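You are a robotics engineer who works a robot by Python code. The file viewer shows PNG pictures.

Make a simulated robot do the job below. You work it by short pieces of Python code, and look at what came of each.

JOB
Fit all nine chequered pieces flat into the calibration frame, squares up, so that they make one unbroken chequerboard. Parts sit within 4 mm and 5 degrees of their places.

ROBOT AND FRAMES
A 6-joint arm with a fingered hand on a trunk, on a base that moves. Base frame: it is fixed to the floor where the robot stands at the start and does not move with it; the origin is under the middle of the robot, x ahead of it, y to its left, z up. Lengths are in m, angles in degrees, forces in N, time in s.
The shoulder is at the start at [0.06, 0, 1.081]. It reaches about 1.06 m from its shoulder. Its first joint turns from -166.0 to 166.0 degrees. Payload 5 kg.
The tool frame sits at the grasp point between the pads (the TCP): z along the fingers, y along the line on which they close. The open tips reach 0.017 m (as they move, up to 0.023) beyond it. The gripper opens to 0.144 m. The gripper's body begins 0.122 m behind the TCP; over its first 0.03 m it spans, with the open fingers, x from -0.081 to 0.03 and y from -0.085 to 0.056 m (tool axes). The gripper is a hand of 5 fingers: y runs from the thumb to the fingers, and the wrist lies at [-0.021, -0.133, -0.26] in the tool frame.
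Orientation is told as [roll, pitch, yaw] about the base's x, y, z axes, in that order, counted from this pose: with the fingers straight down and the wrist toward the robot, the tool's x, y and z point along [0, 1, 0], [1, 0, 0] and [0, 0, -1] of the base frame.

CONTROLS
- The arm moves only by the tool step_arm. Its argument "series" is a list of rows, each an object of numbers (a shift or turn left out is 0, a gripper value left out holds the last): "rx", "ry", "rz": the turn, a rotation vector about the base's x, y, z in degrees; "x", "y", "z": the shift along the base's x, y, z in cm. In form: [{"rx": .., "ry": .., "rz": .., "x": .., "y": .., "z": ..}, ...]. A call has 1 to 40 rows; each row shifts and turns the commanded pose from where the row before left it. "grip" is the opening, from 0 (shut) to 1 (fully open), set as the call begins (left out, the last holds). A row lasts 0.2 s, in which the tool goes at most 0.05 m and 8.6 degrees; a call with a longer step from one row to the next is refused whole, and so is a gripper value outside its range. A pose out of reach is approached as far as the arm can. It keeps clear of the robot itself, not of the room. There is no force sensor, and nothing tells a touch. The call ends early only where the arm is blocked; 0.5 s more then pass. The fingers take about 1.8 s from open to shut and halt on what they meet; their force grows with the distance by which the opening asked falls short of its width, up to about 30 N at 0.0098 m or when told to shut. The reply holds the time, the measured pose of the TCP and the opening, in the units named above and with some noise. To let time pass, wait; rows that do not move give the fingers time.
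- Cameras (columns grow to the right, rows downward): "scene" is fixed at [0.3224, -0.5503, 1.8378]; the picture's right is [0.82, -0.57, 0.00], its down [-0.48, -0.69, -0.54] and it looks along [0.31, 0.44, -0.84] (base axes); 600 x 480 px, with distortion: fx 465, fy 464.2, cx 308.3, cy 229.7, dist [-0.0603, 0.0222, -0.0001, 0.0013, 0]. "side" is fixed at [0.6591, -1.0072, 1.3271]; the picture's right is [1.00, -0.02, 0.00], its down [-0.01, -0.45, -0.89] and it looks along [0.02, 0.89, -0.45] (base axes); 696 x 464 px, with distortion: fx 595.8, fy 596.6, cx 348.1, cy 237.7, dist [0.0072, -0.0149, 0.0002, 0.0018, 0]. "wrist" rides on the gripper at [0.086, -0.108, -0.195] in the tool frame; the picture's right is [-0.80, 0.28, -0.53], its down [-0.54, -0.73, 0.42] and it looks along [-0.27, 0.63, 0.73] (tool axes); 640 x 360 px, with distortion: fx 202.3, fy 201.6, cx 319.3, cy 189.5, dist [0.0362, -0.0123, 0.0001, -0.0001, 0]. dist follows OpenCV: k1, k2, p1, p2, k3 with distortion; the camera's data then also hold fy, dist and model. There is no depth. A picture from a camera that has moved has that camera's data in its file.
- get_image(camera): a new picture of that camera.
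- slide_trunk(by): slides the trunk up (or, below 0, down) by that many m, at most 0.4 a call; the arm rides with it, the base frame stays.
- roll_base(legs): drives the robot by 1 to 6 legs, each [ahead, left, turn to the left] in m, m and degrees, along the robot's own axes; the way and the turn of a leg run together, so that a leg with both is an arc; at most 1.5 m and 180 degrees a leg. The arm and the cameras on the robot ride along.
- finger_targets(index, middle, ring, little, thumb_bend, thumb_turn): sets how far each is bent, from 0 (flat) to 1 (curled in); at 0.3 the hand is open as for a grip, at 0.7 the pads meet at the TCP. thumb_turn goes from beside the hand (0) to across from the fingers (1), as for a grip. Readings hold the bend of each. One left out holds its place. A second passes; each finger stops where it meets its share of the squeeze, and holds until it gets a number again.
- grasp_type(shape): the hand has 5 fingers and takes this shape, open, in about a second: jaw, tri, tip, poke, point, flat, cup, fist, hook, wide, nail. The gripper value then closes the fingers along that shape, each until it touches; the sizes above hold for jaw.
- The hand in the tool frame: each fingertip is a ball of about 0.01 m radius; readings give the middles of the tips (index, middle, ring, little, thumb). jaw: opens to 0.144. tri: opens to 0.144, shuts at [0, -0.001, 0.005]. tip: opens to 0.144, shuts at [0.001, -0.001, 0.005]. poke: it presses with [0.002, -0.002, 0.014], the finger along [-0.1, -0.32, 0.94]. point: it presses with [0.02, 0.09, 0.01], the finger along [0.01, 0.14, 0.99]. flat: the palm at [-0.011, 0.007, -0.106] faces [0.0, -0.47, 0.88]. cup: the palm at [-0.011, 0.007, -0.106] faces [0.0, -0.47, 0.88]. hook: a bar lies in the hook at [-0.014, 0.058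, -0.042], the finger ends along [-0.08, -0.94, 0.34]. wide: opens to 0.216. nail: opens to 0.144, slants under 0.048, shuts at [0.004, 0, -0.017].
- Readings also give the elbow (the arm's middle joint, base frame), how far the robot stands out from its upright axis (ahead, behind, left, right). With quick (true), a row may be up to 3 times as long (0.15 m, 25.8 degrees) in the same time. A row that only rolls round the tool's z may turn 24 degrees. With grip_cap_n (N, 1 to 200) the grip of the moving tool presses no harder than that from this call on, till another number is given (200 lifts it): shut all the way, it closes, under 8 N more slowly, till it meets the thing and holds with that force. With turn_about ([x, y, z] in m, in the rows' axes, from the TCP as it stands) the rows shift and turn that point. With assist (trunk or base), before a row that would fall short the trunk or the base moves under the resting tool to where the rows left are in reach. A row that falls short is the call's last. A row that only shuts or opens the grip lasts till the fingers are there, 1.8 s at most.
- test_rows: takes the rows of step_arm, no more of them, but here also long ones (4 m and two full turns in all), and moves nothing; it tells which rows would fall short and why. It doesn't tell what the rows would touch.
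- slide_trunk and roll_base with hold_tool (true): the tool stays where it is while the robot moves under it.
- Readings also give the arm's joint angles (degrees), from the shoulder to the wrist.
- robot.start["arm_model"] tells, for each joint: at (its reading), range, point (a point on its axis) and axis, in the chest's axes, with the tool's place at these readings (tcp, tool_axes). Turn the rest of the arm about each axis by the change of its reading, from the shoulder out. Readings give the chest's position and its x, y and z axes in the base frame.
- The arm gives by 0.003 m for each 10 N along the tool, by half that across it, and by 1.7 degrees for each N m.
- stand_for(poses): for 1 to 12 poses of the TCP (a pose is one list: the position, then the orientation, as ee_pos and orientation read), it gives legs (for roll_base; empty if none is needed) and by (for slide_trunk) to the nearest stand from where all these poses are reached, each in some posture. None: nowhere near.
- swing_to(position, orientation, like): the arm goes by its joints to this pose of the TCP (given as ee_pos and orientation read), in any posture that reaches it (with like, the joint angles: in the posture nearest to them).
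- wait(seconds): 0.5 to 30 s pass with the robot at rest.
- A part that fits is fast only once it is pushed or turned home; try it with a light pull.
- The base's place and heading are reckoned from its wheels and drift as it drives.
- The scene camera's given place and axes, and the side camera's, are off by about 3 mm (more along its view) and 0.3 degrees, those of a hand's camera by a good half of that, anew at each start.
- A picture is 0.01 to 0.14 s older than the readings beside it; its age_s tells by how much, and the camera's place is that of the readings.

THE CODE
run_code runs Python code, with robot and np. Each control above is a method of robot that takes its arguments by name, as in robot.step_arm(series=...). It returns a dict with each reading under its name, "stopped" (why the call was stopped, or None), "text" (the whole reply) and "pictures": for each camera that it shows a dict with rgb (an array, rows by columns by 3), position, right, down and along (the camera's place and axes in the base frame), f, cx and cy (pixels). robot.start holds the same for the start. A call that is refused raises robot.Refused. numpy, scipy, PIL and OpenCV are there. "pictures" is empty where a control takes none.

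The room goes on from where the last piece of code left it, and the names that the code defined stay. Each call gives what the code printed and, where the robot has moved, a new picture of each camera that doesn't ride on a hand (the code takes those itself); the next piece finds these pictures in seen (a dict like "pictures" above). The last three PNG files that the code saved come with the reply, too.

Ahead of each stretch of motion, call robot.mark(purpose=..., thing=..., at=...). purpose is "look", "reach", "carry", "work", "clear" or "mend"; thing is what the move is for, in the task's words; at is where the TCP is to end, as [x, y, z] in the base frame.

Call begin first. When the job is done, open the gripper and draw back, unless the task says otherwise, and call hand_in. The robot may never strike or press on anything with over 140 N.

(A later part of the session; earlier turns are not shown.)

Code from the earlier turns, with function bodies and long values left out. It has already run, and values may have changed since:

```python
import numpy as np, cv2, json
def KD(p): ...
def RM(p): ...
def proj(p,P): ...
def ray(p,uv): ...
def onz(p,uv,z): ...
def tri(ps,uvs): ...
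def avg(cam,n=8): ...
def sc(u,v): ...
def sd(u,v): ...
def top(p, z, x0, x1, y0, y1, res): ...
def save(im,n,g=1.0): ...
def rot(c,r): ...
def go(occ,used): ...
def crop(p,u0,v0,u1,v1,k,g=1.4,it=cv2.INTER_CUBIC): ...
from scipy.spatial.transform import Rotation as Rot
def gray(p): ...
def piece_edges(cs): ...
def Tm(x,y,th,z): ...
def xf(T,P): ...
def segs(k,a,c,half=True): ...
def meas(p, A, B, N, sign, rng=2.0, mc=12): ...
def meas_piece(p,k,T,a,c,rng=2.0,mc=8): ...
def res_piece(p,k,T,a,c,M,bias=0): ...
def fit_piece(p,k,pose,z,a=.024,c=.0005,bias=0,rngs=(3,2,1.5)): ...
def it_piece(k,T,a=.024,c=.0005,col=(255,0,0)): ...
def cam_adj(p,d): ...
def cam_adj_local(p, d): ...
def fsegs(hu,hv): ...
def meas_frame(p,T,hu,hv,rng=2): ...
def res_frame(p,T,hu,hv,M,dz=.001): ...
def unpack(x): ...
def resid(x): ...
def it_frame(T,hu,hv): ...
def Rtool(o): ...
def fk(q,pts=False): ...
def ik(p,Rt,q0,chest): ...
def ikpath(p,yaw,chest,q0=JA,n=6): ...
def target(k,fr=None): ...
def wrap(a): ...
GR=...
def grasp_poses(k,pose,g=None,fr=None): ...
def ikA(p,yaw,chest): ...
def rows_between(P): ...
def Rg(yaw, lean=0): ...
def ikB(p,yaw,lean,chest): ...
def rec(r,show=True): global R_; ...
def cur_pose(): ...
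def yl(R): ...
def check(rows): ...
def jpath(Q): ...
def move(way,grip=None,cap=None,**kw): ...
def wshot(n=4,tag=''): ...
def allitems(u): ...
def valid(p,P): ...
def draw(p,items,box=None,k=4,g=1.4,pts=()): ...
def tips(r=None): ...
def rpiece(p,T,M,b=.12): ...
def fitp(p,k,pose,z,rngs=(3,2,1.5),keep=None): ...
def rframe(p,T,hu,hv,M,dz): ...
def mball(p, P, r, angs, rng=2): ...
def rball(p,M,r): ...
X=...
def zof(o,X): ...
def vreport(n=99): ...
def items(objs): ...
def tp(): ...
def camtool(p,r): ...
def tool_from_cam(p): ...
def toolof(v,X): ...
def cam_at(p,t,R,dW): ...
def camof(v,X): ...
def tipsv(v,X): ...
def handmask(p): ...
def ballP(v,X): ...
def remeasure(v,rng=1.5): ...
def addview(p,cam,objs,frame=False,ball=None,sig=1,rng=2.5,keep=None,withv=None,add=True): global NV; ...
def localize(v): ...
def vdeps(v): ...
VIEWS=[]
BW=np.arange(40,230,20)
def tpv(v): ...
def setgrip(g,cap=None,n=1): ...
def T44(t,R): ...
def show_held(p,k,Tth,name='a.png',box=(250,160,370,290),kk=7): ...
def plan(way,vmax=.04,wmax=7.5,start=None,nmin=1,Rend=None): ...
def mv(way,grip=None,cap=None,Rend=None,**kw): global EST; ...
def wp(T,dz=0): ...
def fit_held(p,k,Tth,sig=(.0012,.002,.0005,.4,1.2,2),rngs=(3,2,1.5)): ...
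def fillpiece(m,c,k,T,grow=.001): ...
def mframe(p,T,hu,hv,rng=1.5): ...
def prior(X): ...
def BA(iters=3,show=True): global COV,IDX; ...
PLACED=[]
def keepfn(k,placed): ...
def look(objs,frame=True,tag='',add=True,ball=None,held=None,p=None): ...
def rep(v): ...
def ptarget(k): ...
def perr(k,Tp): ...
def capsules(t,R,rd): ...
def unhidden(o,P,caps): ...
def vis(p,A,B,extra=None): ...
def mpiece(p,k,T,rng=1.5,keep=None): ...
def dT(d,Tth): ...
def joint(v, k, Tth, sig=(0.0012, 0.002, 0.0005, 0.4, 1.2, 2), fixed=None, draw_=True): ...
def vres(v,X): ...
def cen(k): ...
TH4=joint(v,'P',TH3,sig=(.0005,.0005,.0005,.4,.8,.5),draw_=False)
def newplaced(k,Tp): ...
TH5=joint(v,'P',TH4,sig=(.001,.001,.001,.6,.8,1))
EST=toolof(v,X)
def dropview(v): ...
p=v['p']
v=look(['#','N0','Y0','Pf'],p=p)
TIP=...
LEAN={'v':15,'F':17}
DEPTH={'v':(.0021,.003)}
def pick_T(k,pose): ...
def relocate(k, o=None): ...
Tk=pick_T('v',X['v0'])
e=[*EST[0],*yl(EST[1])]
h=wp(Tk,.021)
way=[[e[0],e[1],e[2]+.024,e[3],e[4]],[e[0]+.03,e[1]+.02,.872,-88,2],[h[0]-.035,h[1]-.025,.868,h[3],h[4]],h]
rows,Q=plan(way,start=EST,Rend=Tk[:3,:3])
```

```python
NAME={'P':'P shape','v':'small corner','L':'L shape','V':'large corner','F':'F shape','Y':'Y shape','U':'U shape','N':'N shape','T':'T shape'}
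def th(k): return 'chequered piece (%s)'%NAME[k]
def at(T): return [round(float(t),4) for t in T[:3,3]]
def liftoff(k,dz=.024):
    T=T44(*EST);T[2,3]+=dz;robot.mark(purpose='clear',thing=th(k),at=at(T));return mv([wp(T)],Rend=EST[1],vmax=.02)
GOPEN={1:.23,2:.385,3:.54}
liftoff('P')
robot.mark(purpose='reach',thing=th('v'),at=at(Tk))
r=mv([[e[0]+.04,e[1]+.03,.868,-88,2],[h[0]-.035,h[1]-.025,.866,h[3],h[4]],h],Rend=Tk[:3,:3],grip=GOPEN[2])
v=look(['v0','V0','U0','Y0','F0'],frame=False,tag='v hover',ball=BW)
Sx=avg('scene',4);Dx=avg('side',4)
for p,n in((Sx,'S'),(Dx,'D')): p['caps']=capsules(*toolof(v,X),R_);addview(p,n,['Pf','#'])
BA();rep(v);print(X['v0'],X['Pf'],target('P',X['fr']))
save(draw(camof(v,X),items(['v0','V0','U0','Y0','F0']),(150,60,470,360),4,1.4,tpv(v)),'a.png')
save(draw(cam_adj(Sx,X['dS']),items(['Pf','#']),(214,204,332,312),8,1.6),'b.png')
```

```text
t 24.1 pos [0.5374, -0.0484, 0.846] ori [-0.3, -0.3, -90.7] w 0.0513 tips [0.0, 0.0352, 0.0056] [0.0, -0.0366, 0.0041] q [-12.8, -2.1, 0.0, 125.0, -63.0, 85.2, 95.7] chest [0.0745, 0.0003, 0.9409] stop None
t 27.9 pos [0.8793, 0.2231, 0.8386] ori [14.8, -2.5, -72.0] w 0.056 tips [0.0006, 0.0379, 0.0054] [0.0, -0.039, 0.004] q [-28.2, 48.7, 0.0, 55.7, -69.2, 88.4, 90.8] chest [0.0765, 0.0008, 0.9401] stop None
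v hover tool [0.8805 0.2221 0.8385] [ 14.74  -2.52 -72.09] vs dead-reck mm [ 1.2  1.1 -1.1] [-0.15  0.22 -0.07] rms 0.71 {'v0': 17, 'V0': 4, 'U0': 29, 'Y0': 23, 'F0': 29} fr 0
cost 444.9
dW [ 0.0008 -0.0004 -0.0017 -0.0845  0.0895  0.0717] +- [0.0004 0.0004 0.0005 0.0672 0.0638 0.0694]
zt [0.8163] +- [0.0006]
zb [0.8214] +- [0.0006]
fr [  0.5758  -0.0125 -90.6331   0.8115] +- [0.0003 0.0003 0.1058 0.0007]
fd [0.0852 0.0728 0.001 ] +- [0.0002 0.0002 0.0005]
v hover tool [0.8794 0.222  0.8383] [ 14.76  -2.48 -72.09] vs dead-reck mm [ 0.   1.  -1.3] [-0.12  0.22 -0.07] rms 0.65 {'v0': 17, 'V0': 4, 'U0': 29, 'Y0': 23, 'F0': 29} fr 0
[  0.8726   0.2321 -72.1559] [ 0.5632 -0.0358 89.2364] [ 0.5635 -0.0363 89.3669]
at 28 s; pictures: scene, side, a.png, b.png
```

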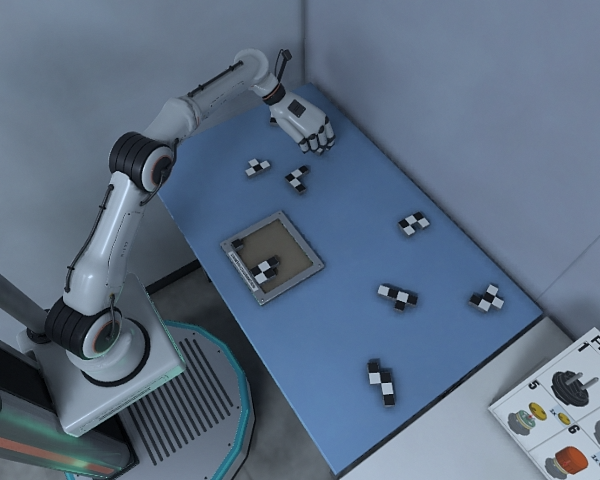

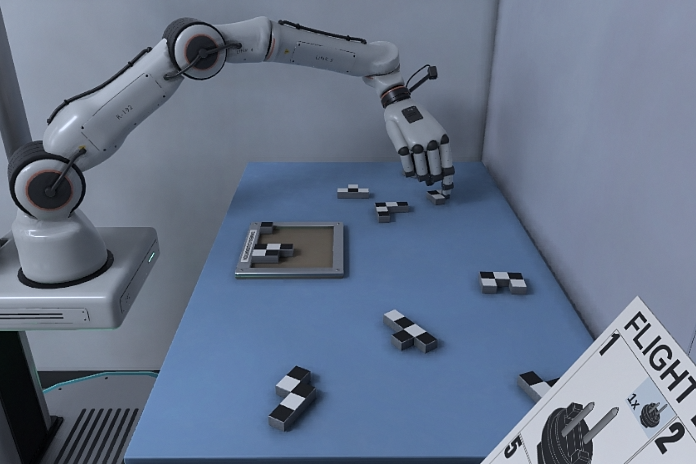

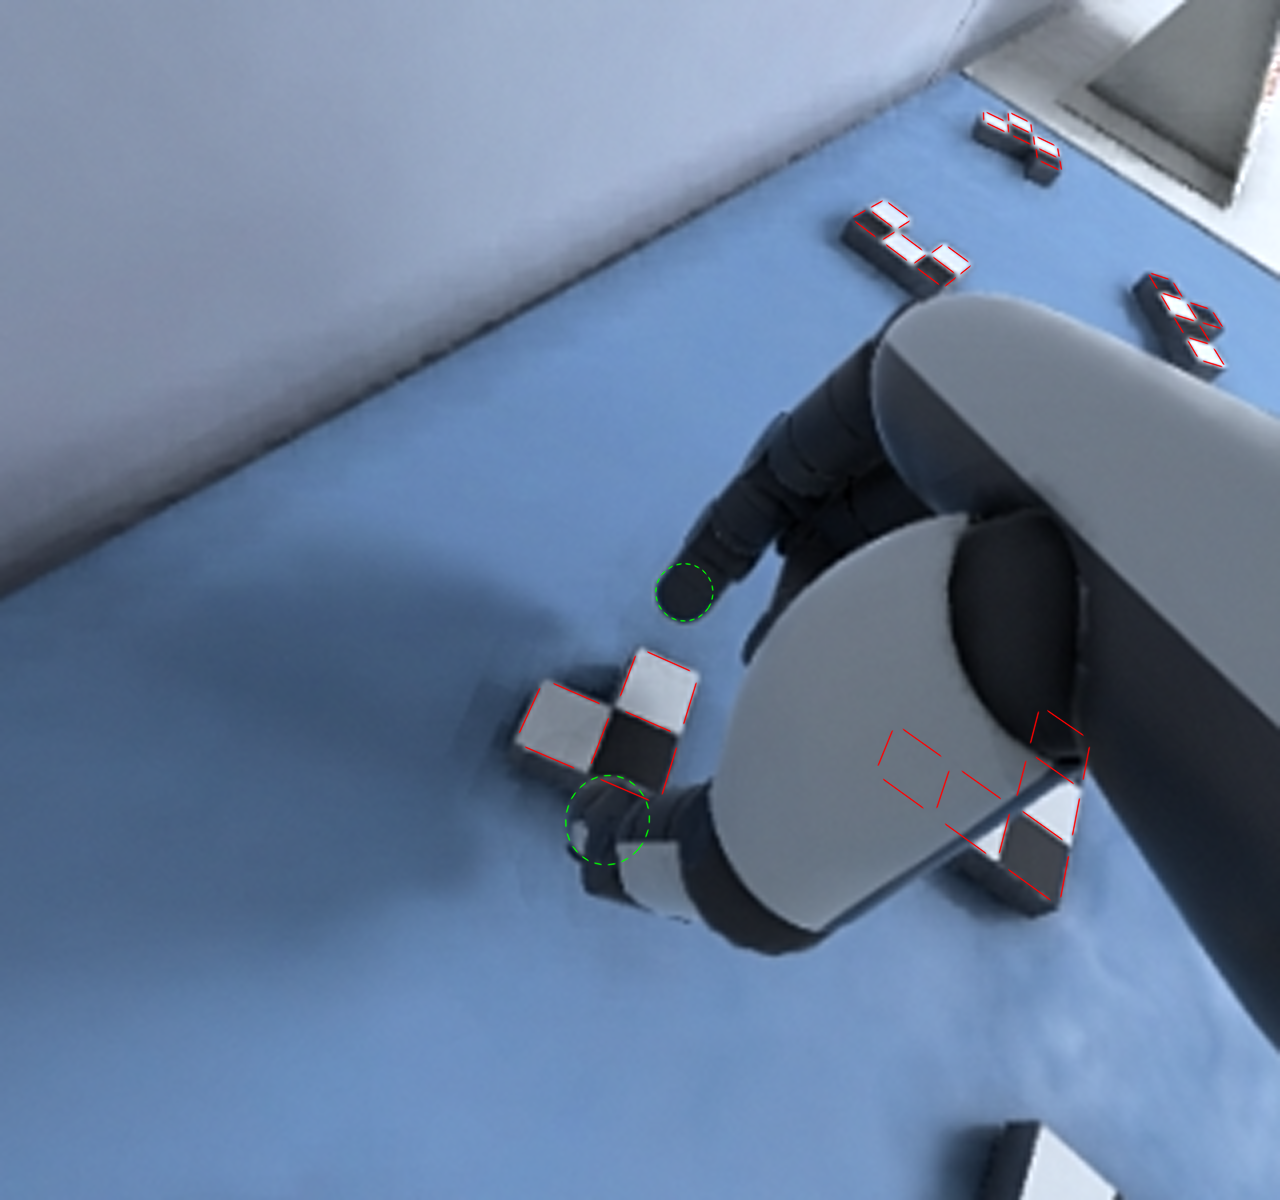

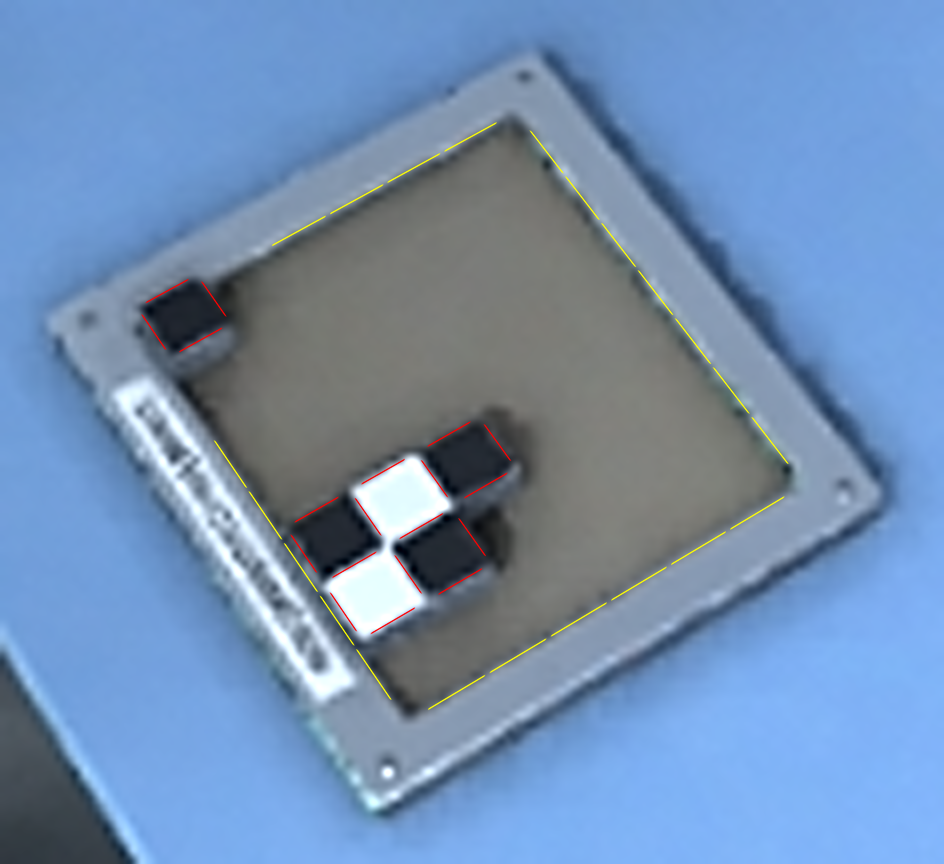

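```python
def descend_shut(k,v,o=None,others=(),cap=10,frame=False):
    global EST
    o=o or k+'0';EST=toolof(v,X);Tk=pick_T(k,X[o]);robot.mark(purpose='reach',thing=th(k),at=at(Tk))
    mv([wp(Tk,.013),wp(Tk)],Rend=Tk[:3,:3],vmax=.008)
    v=look([o]+list(others),frame=frame,tag=k+' down');EST=toolof(v,X)
    TH=np.linalg.inv(T44(*EST))@Tm(*X[o],X['zt'][0]);tt=tipsv(v,X)
    print('tip centres under the top, mm',((X['zt'][0]-np.array(tt)[:,2])*1000).round(1),'tool-Tk mm',((EST[0]-Tk[:3,3])*1000).round(1))
    if (X['zt'][0]-np.array(tt)[:,2]).min()<.0008: print('too high, not shut');return None,v
    setgrip(0,cap);TH[2,3]+=.0004
    p=wshot(3,k+' shut');TH1=fit_held(p,k,TH);show_held(p,k,TH1,'b.png');return TH1,v
TH1,v=descend_shut('v',v,others=['V0','U0','Y0','F0'])
Tt=ptarget('v')@np.linalg.inv(TH1);print(np.round(wp(Tt),4))
def carry_way(Tt,vias,dz):
    e=wp(T44(*EST));h=wp(Tt,dz);return [[e[0],e[1],e[2]+.022,e[3],e[4]]]+vias+[h]
h=wp(Tt,.02)
way=carry_way(Tt,[[.82,.19,.868,-55,15],[.66,.10,.872,20,15],[h[0]+.008,h[1]+.003,.862,h[3]-8,15]],.02)
rows,Q=plan(way,start=EST,Rend=Tt[:3,:3]);print(len(rows),check(rows));print(np.c_[Q,jpath(Q).round(0)][::2])
```

```text
t 29.2 pos [0.8782, 0.2199, 0.8204] ori [14.8, -2.5, -72.0] w 0.056 tips [0.0006, 0.0379, 0.0054] [0.0, -0.039, 0.004] q [-28.2, 49.2, 0.0, 57.6, -68.9, 86.1, 93.4] chest [0.0765, 0.0008, 0.9401] stop None
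v down tool [0.8781 0.2208 0.8196] [ 14.81  -2.49 -72.09] vs dead-reck mm [-0.4 -0.2  0.8] [-0.11  0.17  0.06] rms 0.66 {'v0': 18, 'V0': 2, 'U0': 32, 'Y0': 27, 'F0': 29} fr 0
tip centres under the top, mm [0.1 2.3] tool-Tk mm [-0.4 -0.2  0.8]
too high, not shut
Traceback (most recent call last):
  File "code36", line 13, in <module>
    Tt=ptarget('v')@np.linalg.inv(TH1);print(np.round(wp(Tt),4))
                    ~~~~~~~~~~~~~^^^^^
numpy.linalg.LinAlgError: 0-dimensional array given. Array must be at least two-dimensional
at 29 s; pictures: scene, side
```

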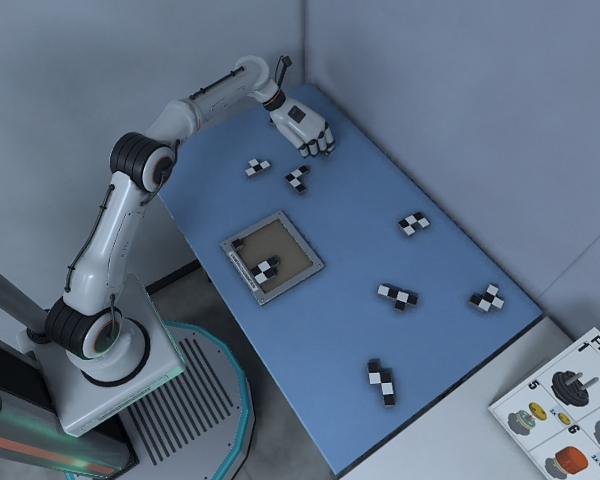

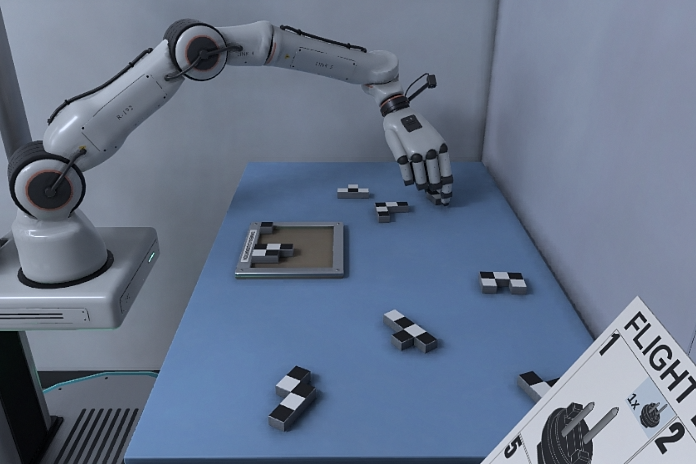

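```python
def descend_shut(k,v,o=None,others=(),cap=10,frame=False,first=True):
    global EST
    o=o or k+'0';EST=toolof(v,X);Tk=pick_T(k,X[o]);robot.mark(purpose='reach',thing=th(k),at=at(Tk))
    mv([wp(Tk,.013),wp(Tk,-.0004)] if first else [wp(Tk,-.0002)],Rend=Tk[:3,:3],vmax=.008)
    v=look([o]+list(others),frame=frame,tag=k+' down');EST=toolof(v,X)
    TH=np.linalg.inv(T44(*EST))@Tm(*X[o],X['zt'][0]);dep=X['zt'][0]-xf(T44(*EST),np.array(TIP[GR[k][1]]))[:,2]
    print('shut tip centres under the top, mm',(dep*1000).round(1),'tool-Tk mm',((EST[0]-Tk[:3,3])*1000).round(1))
    if dep.min()<.0012: print('too high, not shut');return None,v
    setgrip(0,cap);TH[2,3]+=.0004
    p=wshot(3,k+' shut');TH1=fit_held(p,k,TH);show_held(p,k,TH1,'b.png');return TH1,v
TH1,v=descend_shut('v',v,others=['V0','U0','Y0','F0'],first=False)
Tt=ptarget('v')@np.linalg.inv(TH1);print(np.round(wp(Tt),4))
def carry_way(Tt,vias,dz):
    e=wp(T44(*EST));h=wp(Tt,dz);return [[e[0],e[1],e[2]+.022,e[3],e[4]]]+vias+[h]
h=wp(Tt,.02)
way=carry_way(Tt,[[.82,.19,.868,-55,15],[.66,.10,.872,20,15],[h[0]+.008,h[1]+.003,.862,h[3]-8,15]],.02)
rows,Q=plan(way,start=EST,Rend=Tt[:3,:3]);print(len(rows),check(rows));print(np.c_[Q,jpath(Q).round(0)][::2])
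```

```text
t 29.9 pos [0.8785, 0.22, 0.82] ori [15.1, -2.2, -71.9] w 0.0566 tips [0.0006, 0.0379, 0.0054] [0.0, -0.039, 0.004] q [-28.1, 48.9, 0.0, 58.1, -68.4, 85.4, 94.0] chest [0.0764, 0.0008, 0.9402] stop None
v down tool [0.8785 0.221  0.8188] [ 15.11  -2.14 -72.09] vs dead-reck mm [0.  0.  0.2] [ 0.32 -0.01  0.07] rms 0.72 {'v0': 17, 'V0': 3, 'U0': 31, 'Y0': 28, 'F0': 29} fr 0
shut tip centres under the top, mm [2.2 2.8] tool-Tk mm [0. 0. 0.]
t 31.0 pos [0.8787, 0.2219, 0.8191] ori [15.1, -2.2, -71.9] w 0.0459 tips [0.0002, 0.0307, 0.0049] [0.0004, -0.0322, 0.0045] q [-28.1, 48.9, 0.0, 58.0, -68.4, 85.4, 93.9] chest [0.0764, 0.0008, 0.9401] stop None
held v shift mm [-0.11 -0.08 -0.68] turn [-0.22 -0.03 -0.02] +- [0.23 0.29 0.52] [0.39 0.89 0.43] n 13 rms 0.76
[ 0.5381  0.0485  0.8237 89.4715 15.1442]
24 (True, 'every row is in reach')
[[   0.8785    0.221     0.8341  -72.0916   15.1207  -27.       48.       57.      -66.       86.       92.        0.    ]
 [   0.8385    0.1999    0.865   -60.8895   15.024   -26.       33.       77.      -62.       71.       91.        0.    ]
 [   0.7962    0.1768    0.8691  -45.9681   15.      -23.       20.       95.      -57.       52.       86.        0.    ]
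 [   0.7611    0.1565    0.8704  -31.0467   15.      -18.       12.      107.      -47.       36.       72.        0.    ]
 [   0.7299    0.1381    0.8713  -16.1252   15.      -11.        6.      114.      -21.       25.       38.        0.    ]
 [   0.7008    0.1213    0.8718   -1.2037   15.       -5.        3.      117.       16.       26.      -14.        0.    ]
 [   0.6723    0.1061    0.872    13.7178   15.        2.        2.      118.       32.       38.      -51.        0.    ]
 [   0.6425    0.0918    0.8719   28.6393   15.        7.        3.      117.       33.       52.      -74.        0.    ]
 [   0.6116    0.0782    0.8709   43.5607   15.       10.        5.      115.       29.       66.      -92.        0.    ]
 [   0.5822    0.0659    0.8687   58.4822   15.       12.        8.      112.       21.       79.     -108.        0.    ]
 [   0.557     0.0557    0.8649   73.4037   15.       12.       10.      110.       13.       90.     -122.        0.    ]
 [   0.5407    0.0494    0.8518   86.6028   15.0782   11.       14.      107.        6.       97.     -134.        0.    ]]
at 31 s; pictures: scene, side, b.png
```

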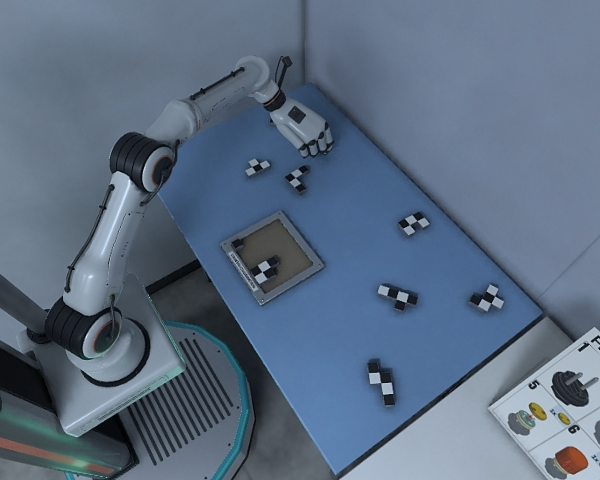

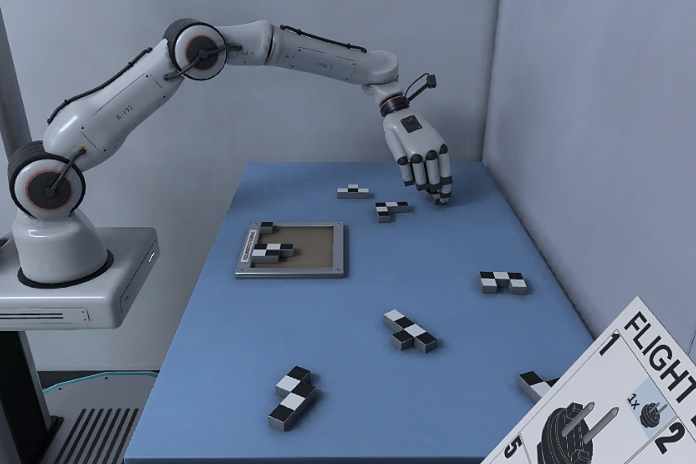

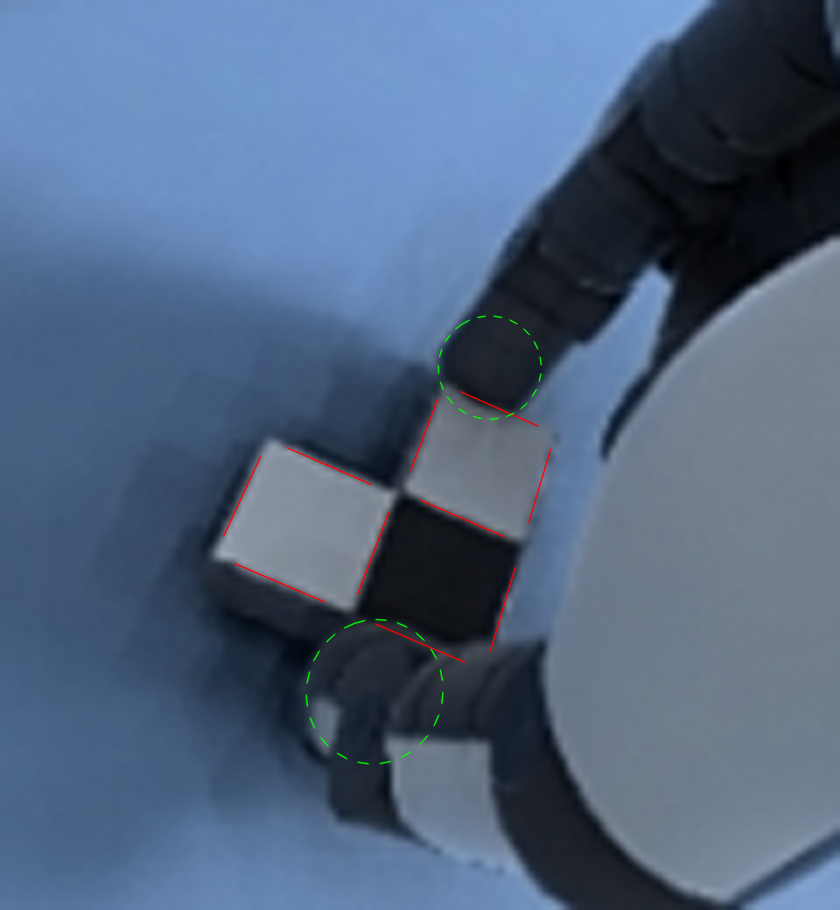

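```python
def lift_carry(k,TH1,vias,dz=.02,refs=()):
    global EST
    Tt=ptarget(k)@np.linalg.inv(TH1);robot.mark(purpose='carry',thing=th(k),at=at(Tt))
    mv([wp(T44(*EST),.022)],Rend=EST[1],vmax=.015)
    p=wshot(3,k+' lifted');TH2=fit_held(p,k,TH1,sig=(.001,.001,.001,.6,2,1.5));D=np.linalg.inv(TH1)@TH2
    if np.degrees(Rot.from_matrix(D[:3,:3]).magnitude())>3 or np.linalg.norm(xf(D,cen(k))-cen(k))>.002 or R_['width']<GR[k][1]*.024-.009:
        show_held(p,k,TH2,'b.png');print('SLIPPED?');return None,None
    Tt=ptarget(k)@np.linalg.inv(TH1)
    mv(vias(wp(Tt,dz))+[wp(Tt,dz)],Rend=Tt[:3,:3])
    p=wshot(3,k+' over');v=look(PLACED+['#']+list(refs),held=(k,TH1),p=p)
    return joint(v,k,TH1,sig=(.0006,.0006,.0005,.4,1.2,.8)),v
TH2,v=lift_carry('v',TH1,lambda h:[[.82,.19,.866,-55,15],[.66,.10,.872,20,15],[h[0]+.008,h[1]+.003,.862,h[3]-8,15]],refs=['T0','L0'])
```

```text
t 32.2 pos [0.8785, 0.2208, 0.8413] ori [15.1, -2.2, -72.0] w 0.0433 tips [0.0006, 0.0323, 0.0048] [-0.0006, -0.0318, 0.0041] q [-28.1, 48.0, 0.0, 56.5, -68.9, 87.6, 91.3] chest [0.0765, 0.0008, 0.9401] stop None
held v shift mm [-0.28  0.27 -0.52] turn [ 0.01 -1.29 -0.24] +- [0.29 0.34 0.63] [0.57 1.25 0.43] n 11 rms 0.5
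t 38.3 pos [0.538, 0.0485, 0.8436] ori [15.4, -1.9, 89.6] w 0.0435 tips [0.0003, 0.0309, 0.0056] [-0.0006, -0.0318, 0.0041] q [10.9, 15.6, 0.0, 106.8, 5.3, 99.2, -138.9] chest [0.076, -0.0003, 0.9405] stop None
v over tool [0.5377 0.048  0.843 ] [15.38 -2.05 89.44] vs dead-reck mm [-0.3 -0.5 -0.7] [ 0.13  0.24 -0.02] rms 0.88 {'Pf': 25, '#': 2} fr 5
in hand [-0.21  0.42  0.28] [-0.1  -0.54 -0.59] edges {'S': (8, np.float64(0.07)), 'D': (4, np.float64(0.13))} wrist 13 sd [0.16 0.2  0.34 0.41 0.66 0.29]
v over tool [0.5377 0.0481 0.8425] [15.32 -2.06 89.5 ] vs dead-reck mm [-0.4 -0.4 -1.2] [0.14 0.18 0.03] rms 0.91 {'Pf': 25, '#': 2} fr 5
v piece - place: mm [-0.26 -0.01 18.45] deg [ 0.38 -0.39  0.56]
at 38 s; pictures: scene, side, a.png
```

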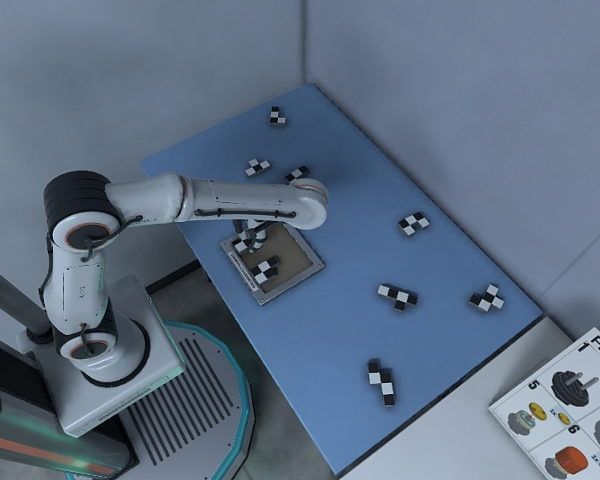

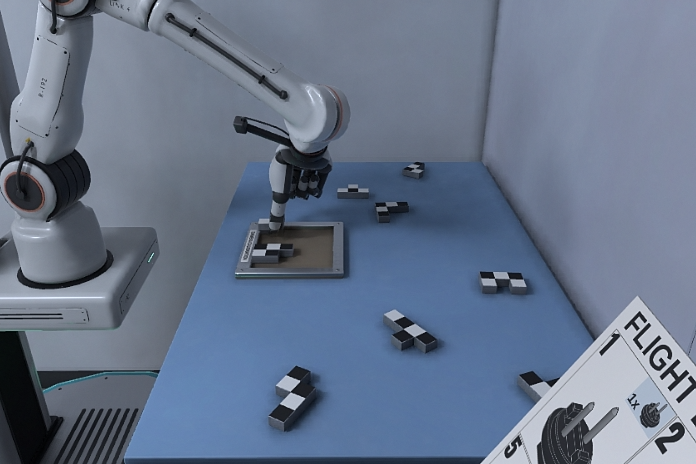

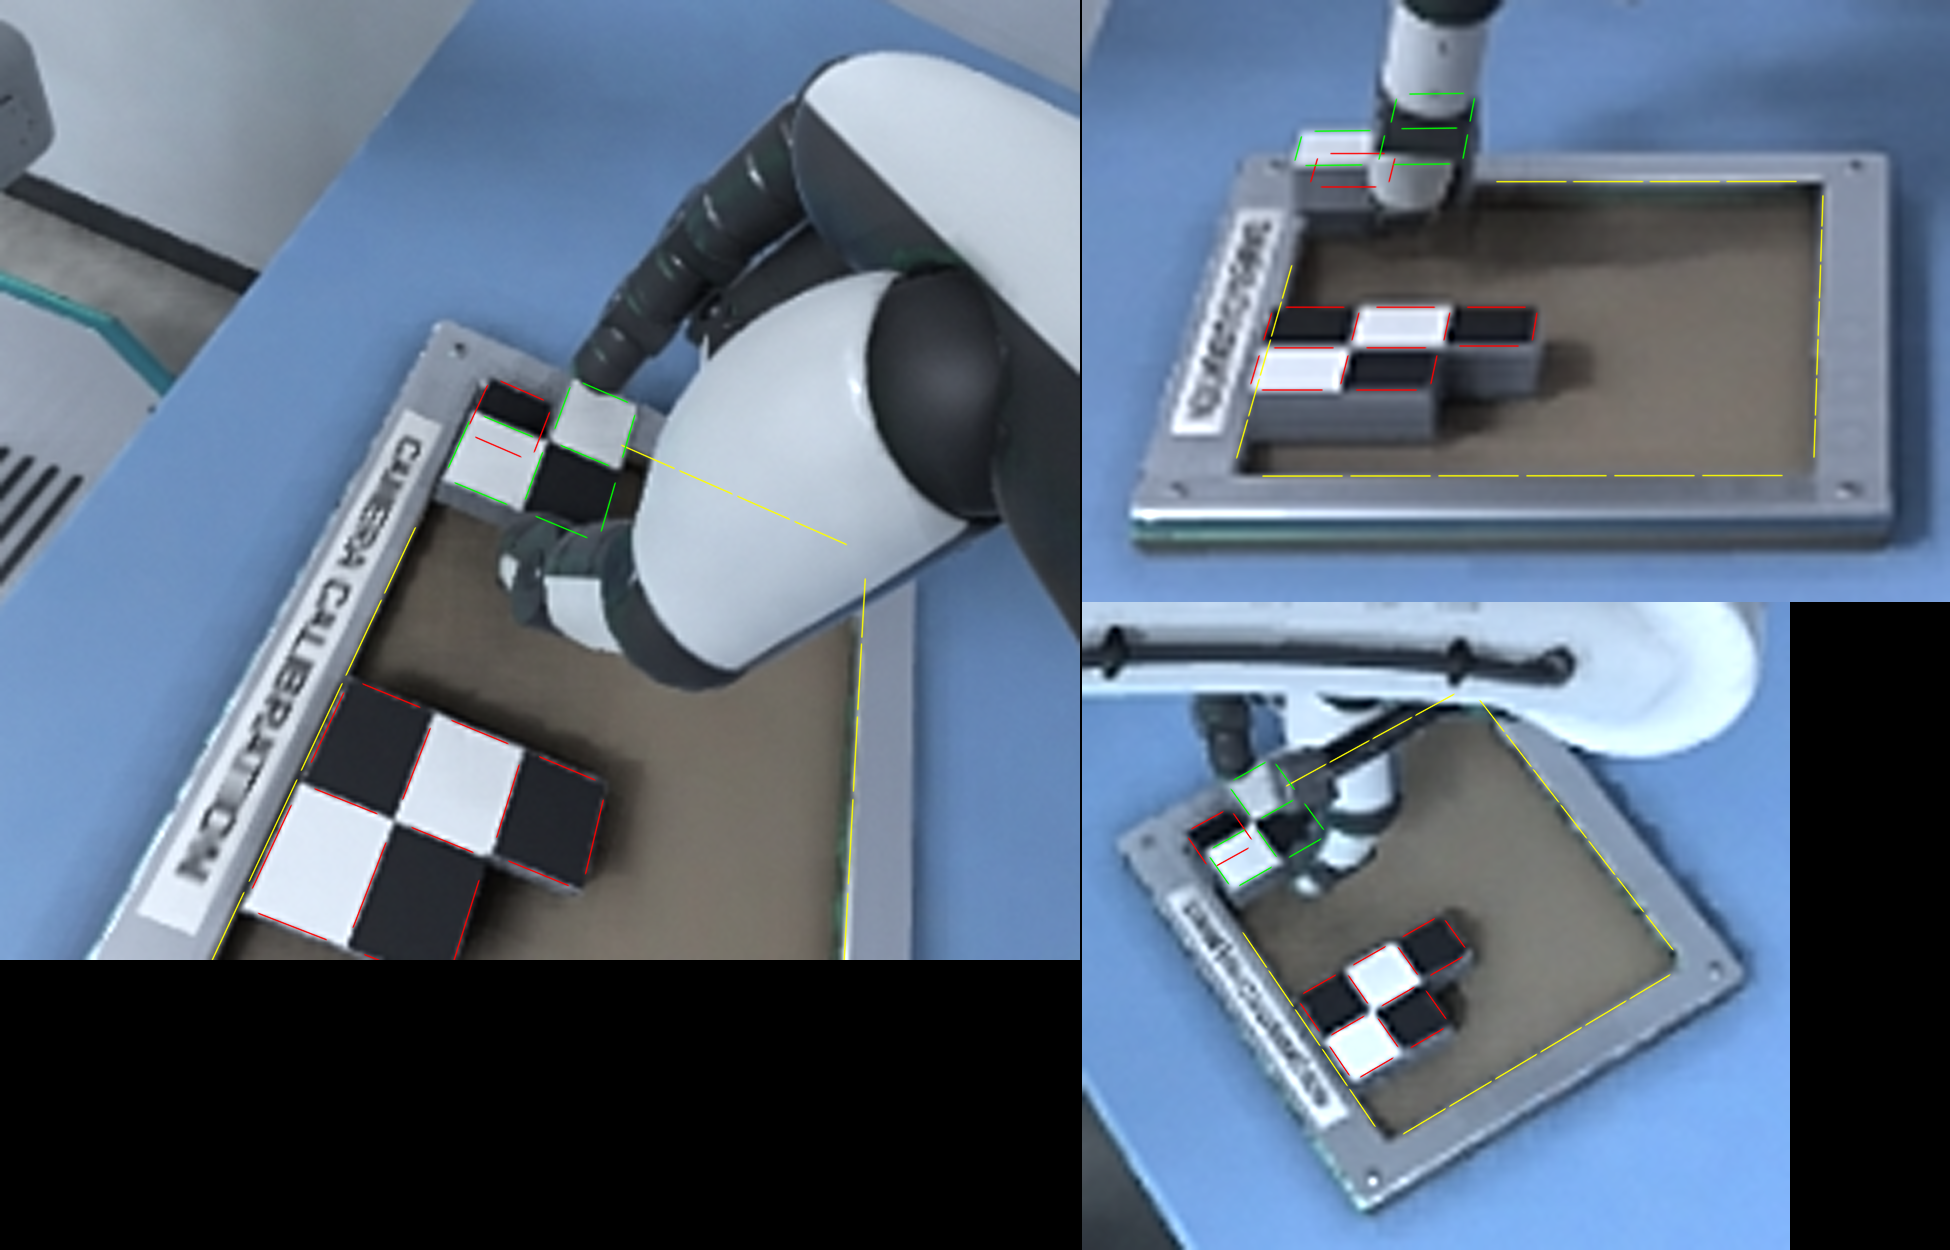

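```python
def lower(k,TH,v,dz,bias=(0,0),pre=None,refs=(),level=True,vmax=.004,sig=(.0005,.0005,.0005,.4,.8,.5),dyaw=0):
    global EST
    EST=toolof(v,X);Tg=ptarget(k);c=xf(Tg,cen(k))+[*bias,0];Rg_=Rot.from_euler('z',dyaw,degrees=True).as_matrix()@Tg[:3,:3]
    e=Rot.from_matrix(Rg_@(EST[1]@TH[:3,:3]).T).as_rotvec()
    if not level: e[:2]=0
    Rn=Rot.from_rotvec(e*[.7,.7,.9]).as_matrix()@EST[1];Tn=T44(c-Rn@xf(TH,cen(k)),Rn)
    robot.mark(purpose='carry',thing=th(k),at=at(T44(Tn[:3,3]+[0,0,dz],Rn)))
    mv(([wp(Tn,pre)] if pre else [])+[wp(Tn,dz)],Rend=Rn,vmax=vmax,nmin=2)
    p=wshot(3,k+' low');v=look(PLACED+['#']+list(refs),held=(k,TH),p=p)
    return joint(v,k,TH,sig=sig),v
TH3,v=lower('v',TH2,v,.0018,bias=(0,.0002),pre=.017)
```

```text
t 39.6 pos [0.538, 0.0482, 0.8289] ori [15.4, -2.1, 89.1] w 0.0428 tips [0.0003, 0.0309, 0.0056] [-0.0006, -0.0318, 0.0041] q [11.0, 16.7, 0.0, 107.8, 6.7, 96.9, -138.8] chest [0.0759, -0.0004, 0.9406] stop None
v low tool [0.5377 0.0489 0.8277] [15.4  -2.08 89.02] vs dead-reck mm [-0.3  0.7  1.9] [ 0.29 -0.19  0.03] rms 0.78 {'Pf': 25, '#': 3} fr 5
in hand [-0.   -0.37 -0.23] [-0.12  0.23 -0.13] edges {'S': (8, np.float64(0.06)), 'D': (4, np.float64(0.08))} wrist 13 sd [0.14 0.18 0.31 0.4  0.55 0.26]
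v low tool [0.5377 0.0489 0.8278] [15.4  -2.07 89.03] vs dead-reck mm [-0.3  0.7  1.9] [ 0.28 -0.19  0.03] rms 0.78 {'Pf': 25, '#': 3} fr 5
v piece - place: mm [-0.22  0.48  3.92] deg [ 0.55 -0.08  0.19]
at 40 s; pictures: scene, side, a.png
```

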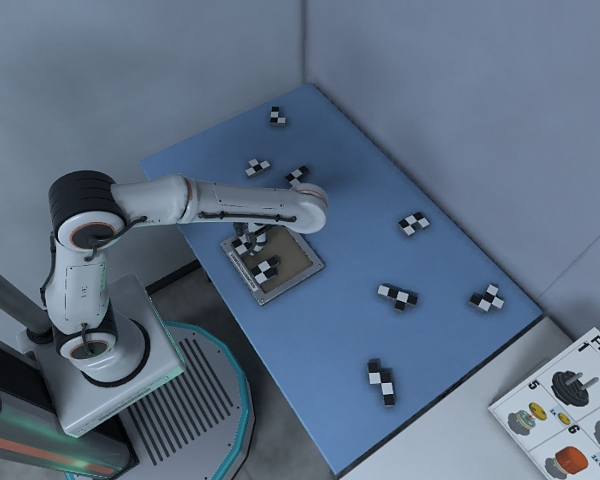

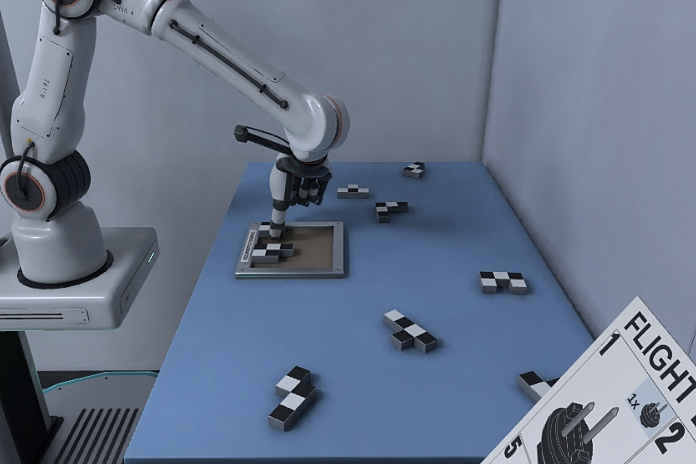

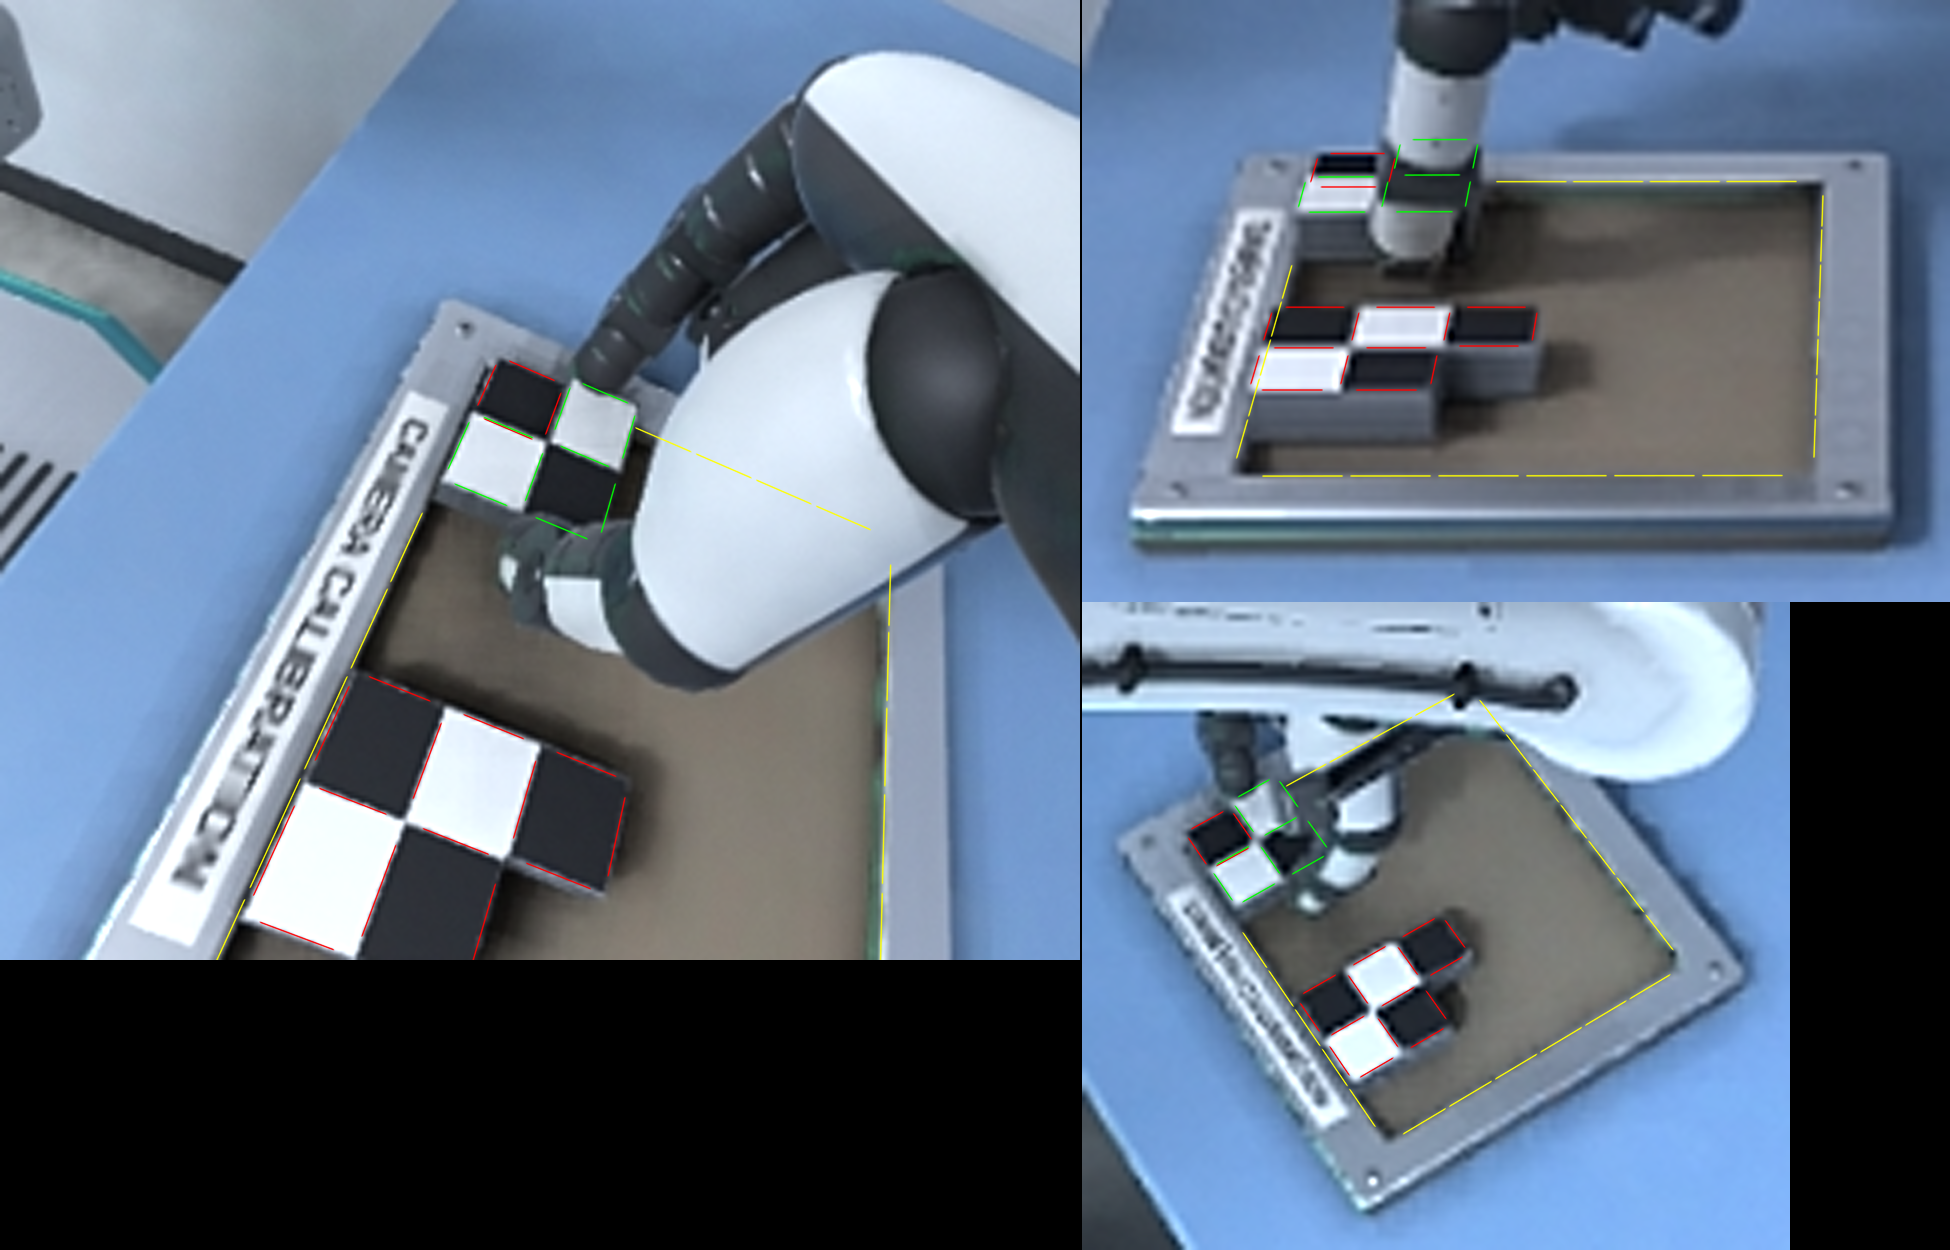

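```python
TH4,v=lower('v',TH3,v,.0009,bias=(0,.0003),level=False)
print('tip bottoms',np.array(tipsv(v,X))[:,2]-[.0094,.0105],'rim',X['fr'][3])
```

```text
t 40.2 pos [0.5383, 0.0481, 0.8285] ori [15.4, -2.5, 89.1] w 0.0434 tips [0.0003, 0.0309, 0.0056] [-0.0006, -0.0318, 0.0041] q [11.1, 16.9, 0.0, 107.7, 6.9, 97.0, -139.2] chest [0.0756, -0.0004, 0.9407] stop None
v low tool [0.5381 0.0488 0.8273] [15.36 -2.56 88.99] vs dead-reck mm [0.2 0.1 2.6] [ 0.48 -0.05  0.13] rms 0.76 {'Pf': 25, '#': 3} fr 5
in hand [ 0.21 -0.09 -0.  ] [-0.16  0.22 -0.05] edges {'S': (8, np.float64(0.07)), 'D': (4, np.float64(0.13))} wrist 13 sd [0.14 0.18 0.32 0.4  0.56 0.27]
v low tool [0.538  0.0488 0.8273] [15.36 -2.57 89.01] vs dead-reck mm [0.1 0.1 2.6] [ 0.5  -0.05  0.15] rms 0.77 {'Pf': 25, '#': 3} fr 5
v piece - place: mm [-0.05  0.35  3.48] deg [1.21 0.09 0.18]
tip bottoms [0.814  0.8113] rim 0.8114858161608267
at 40 s; pictures: scene, side, a.png
```

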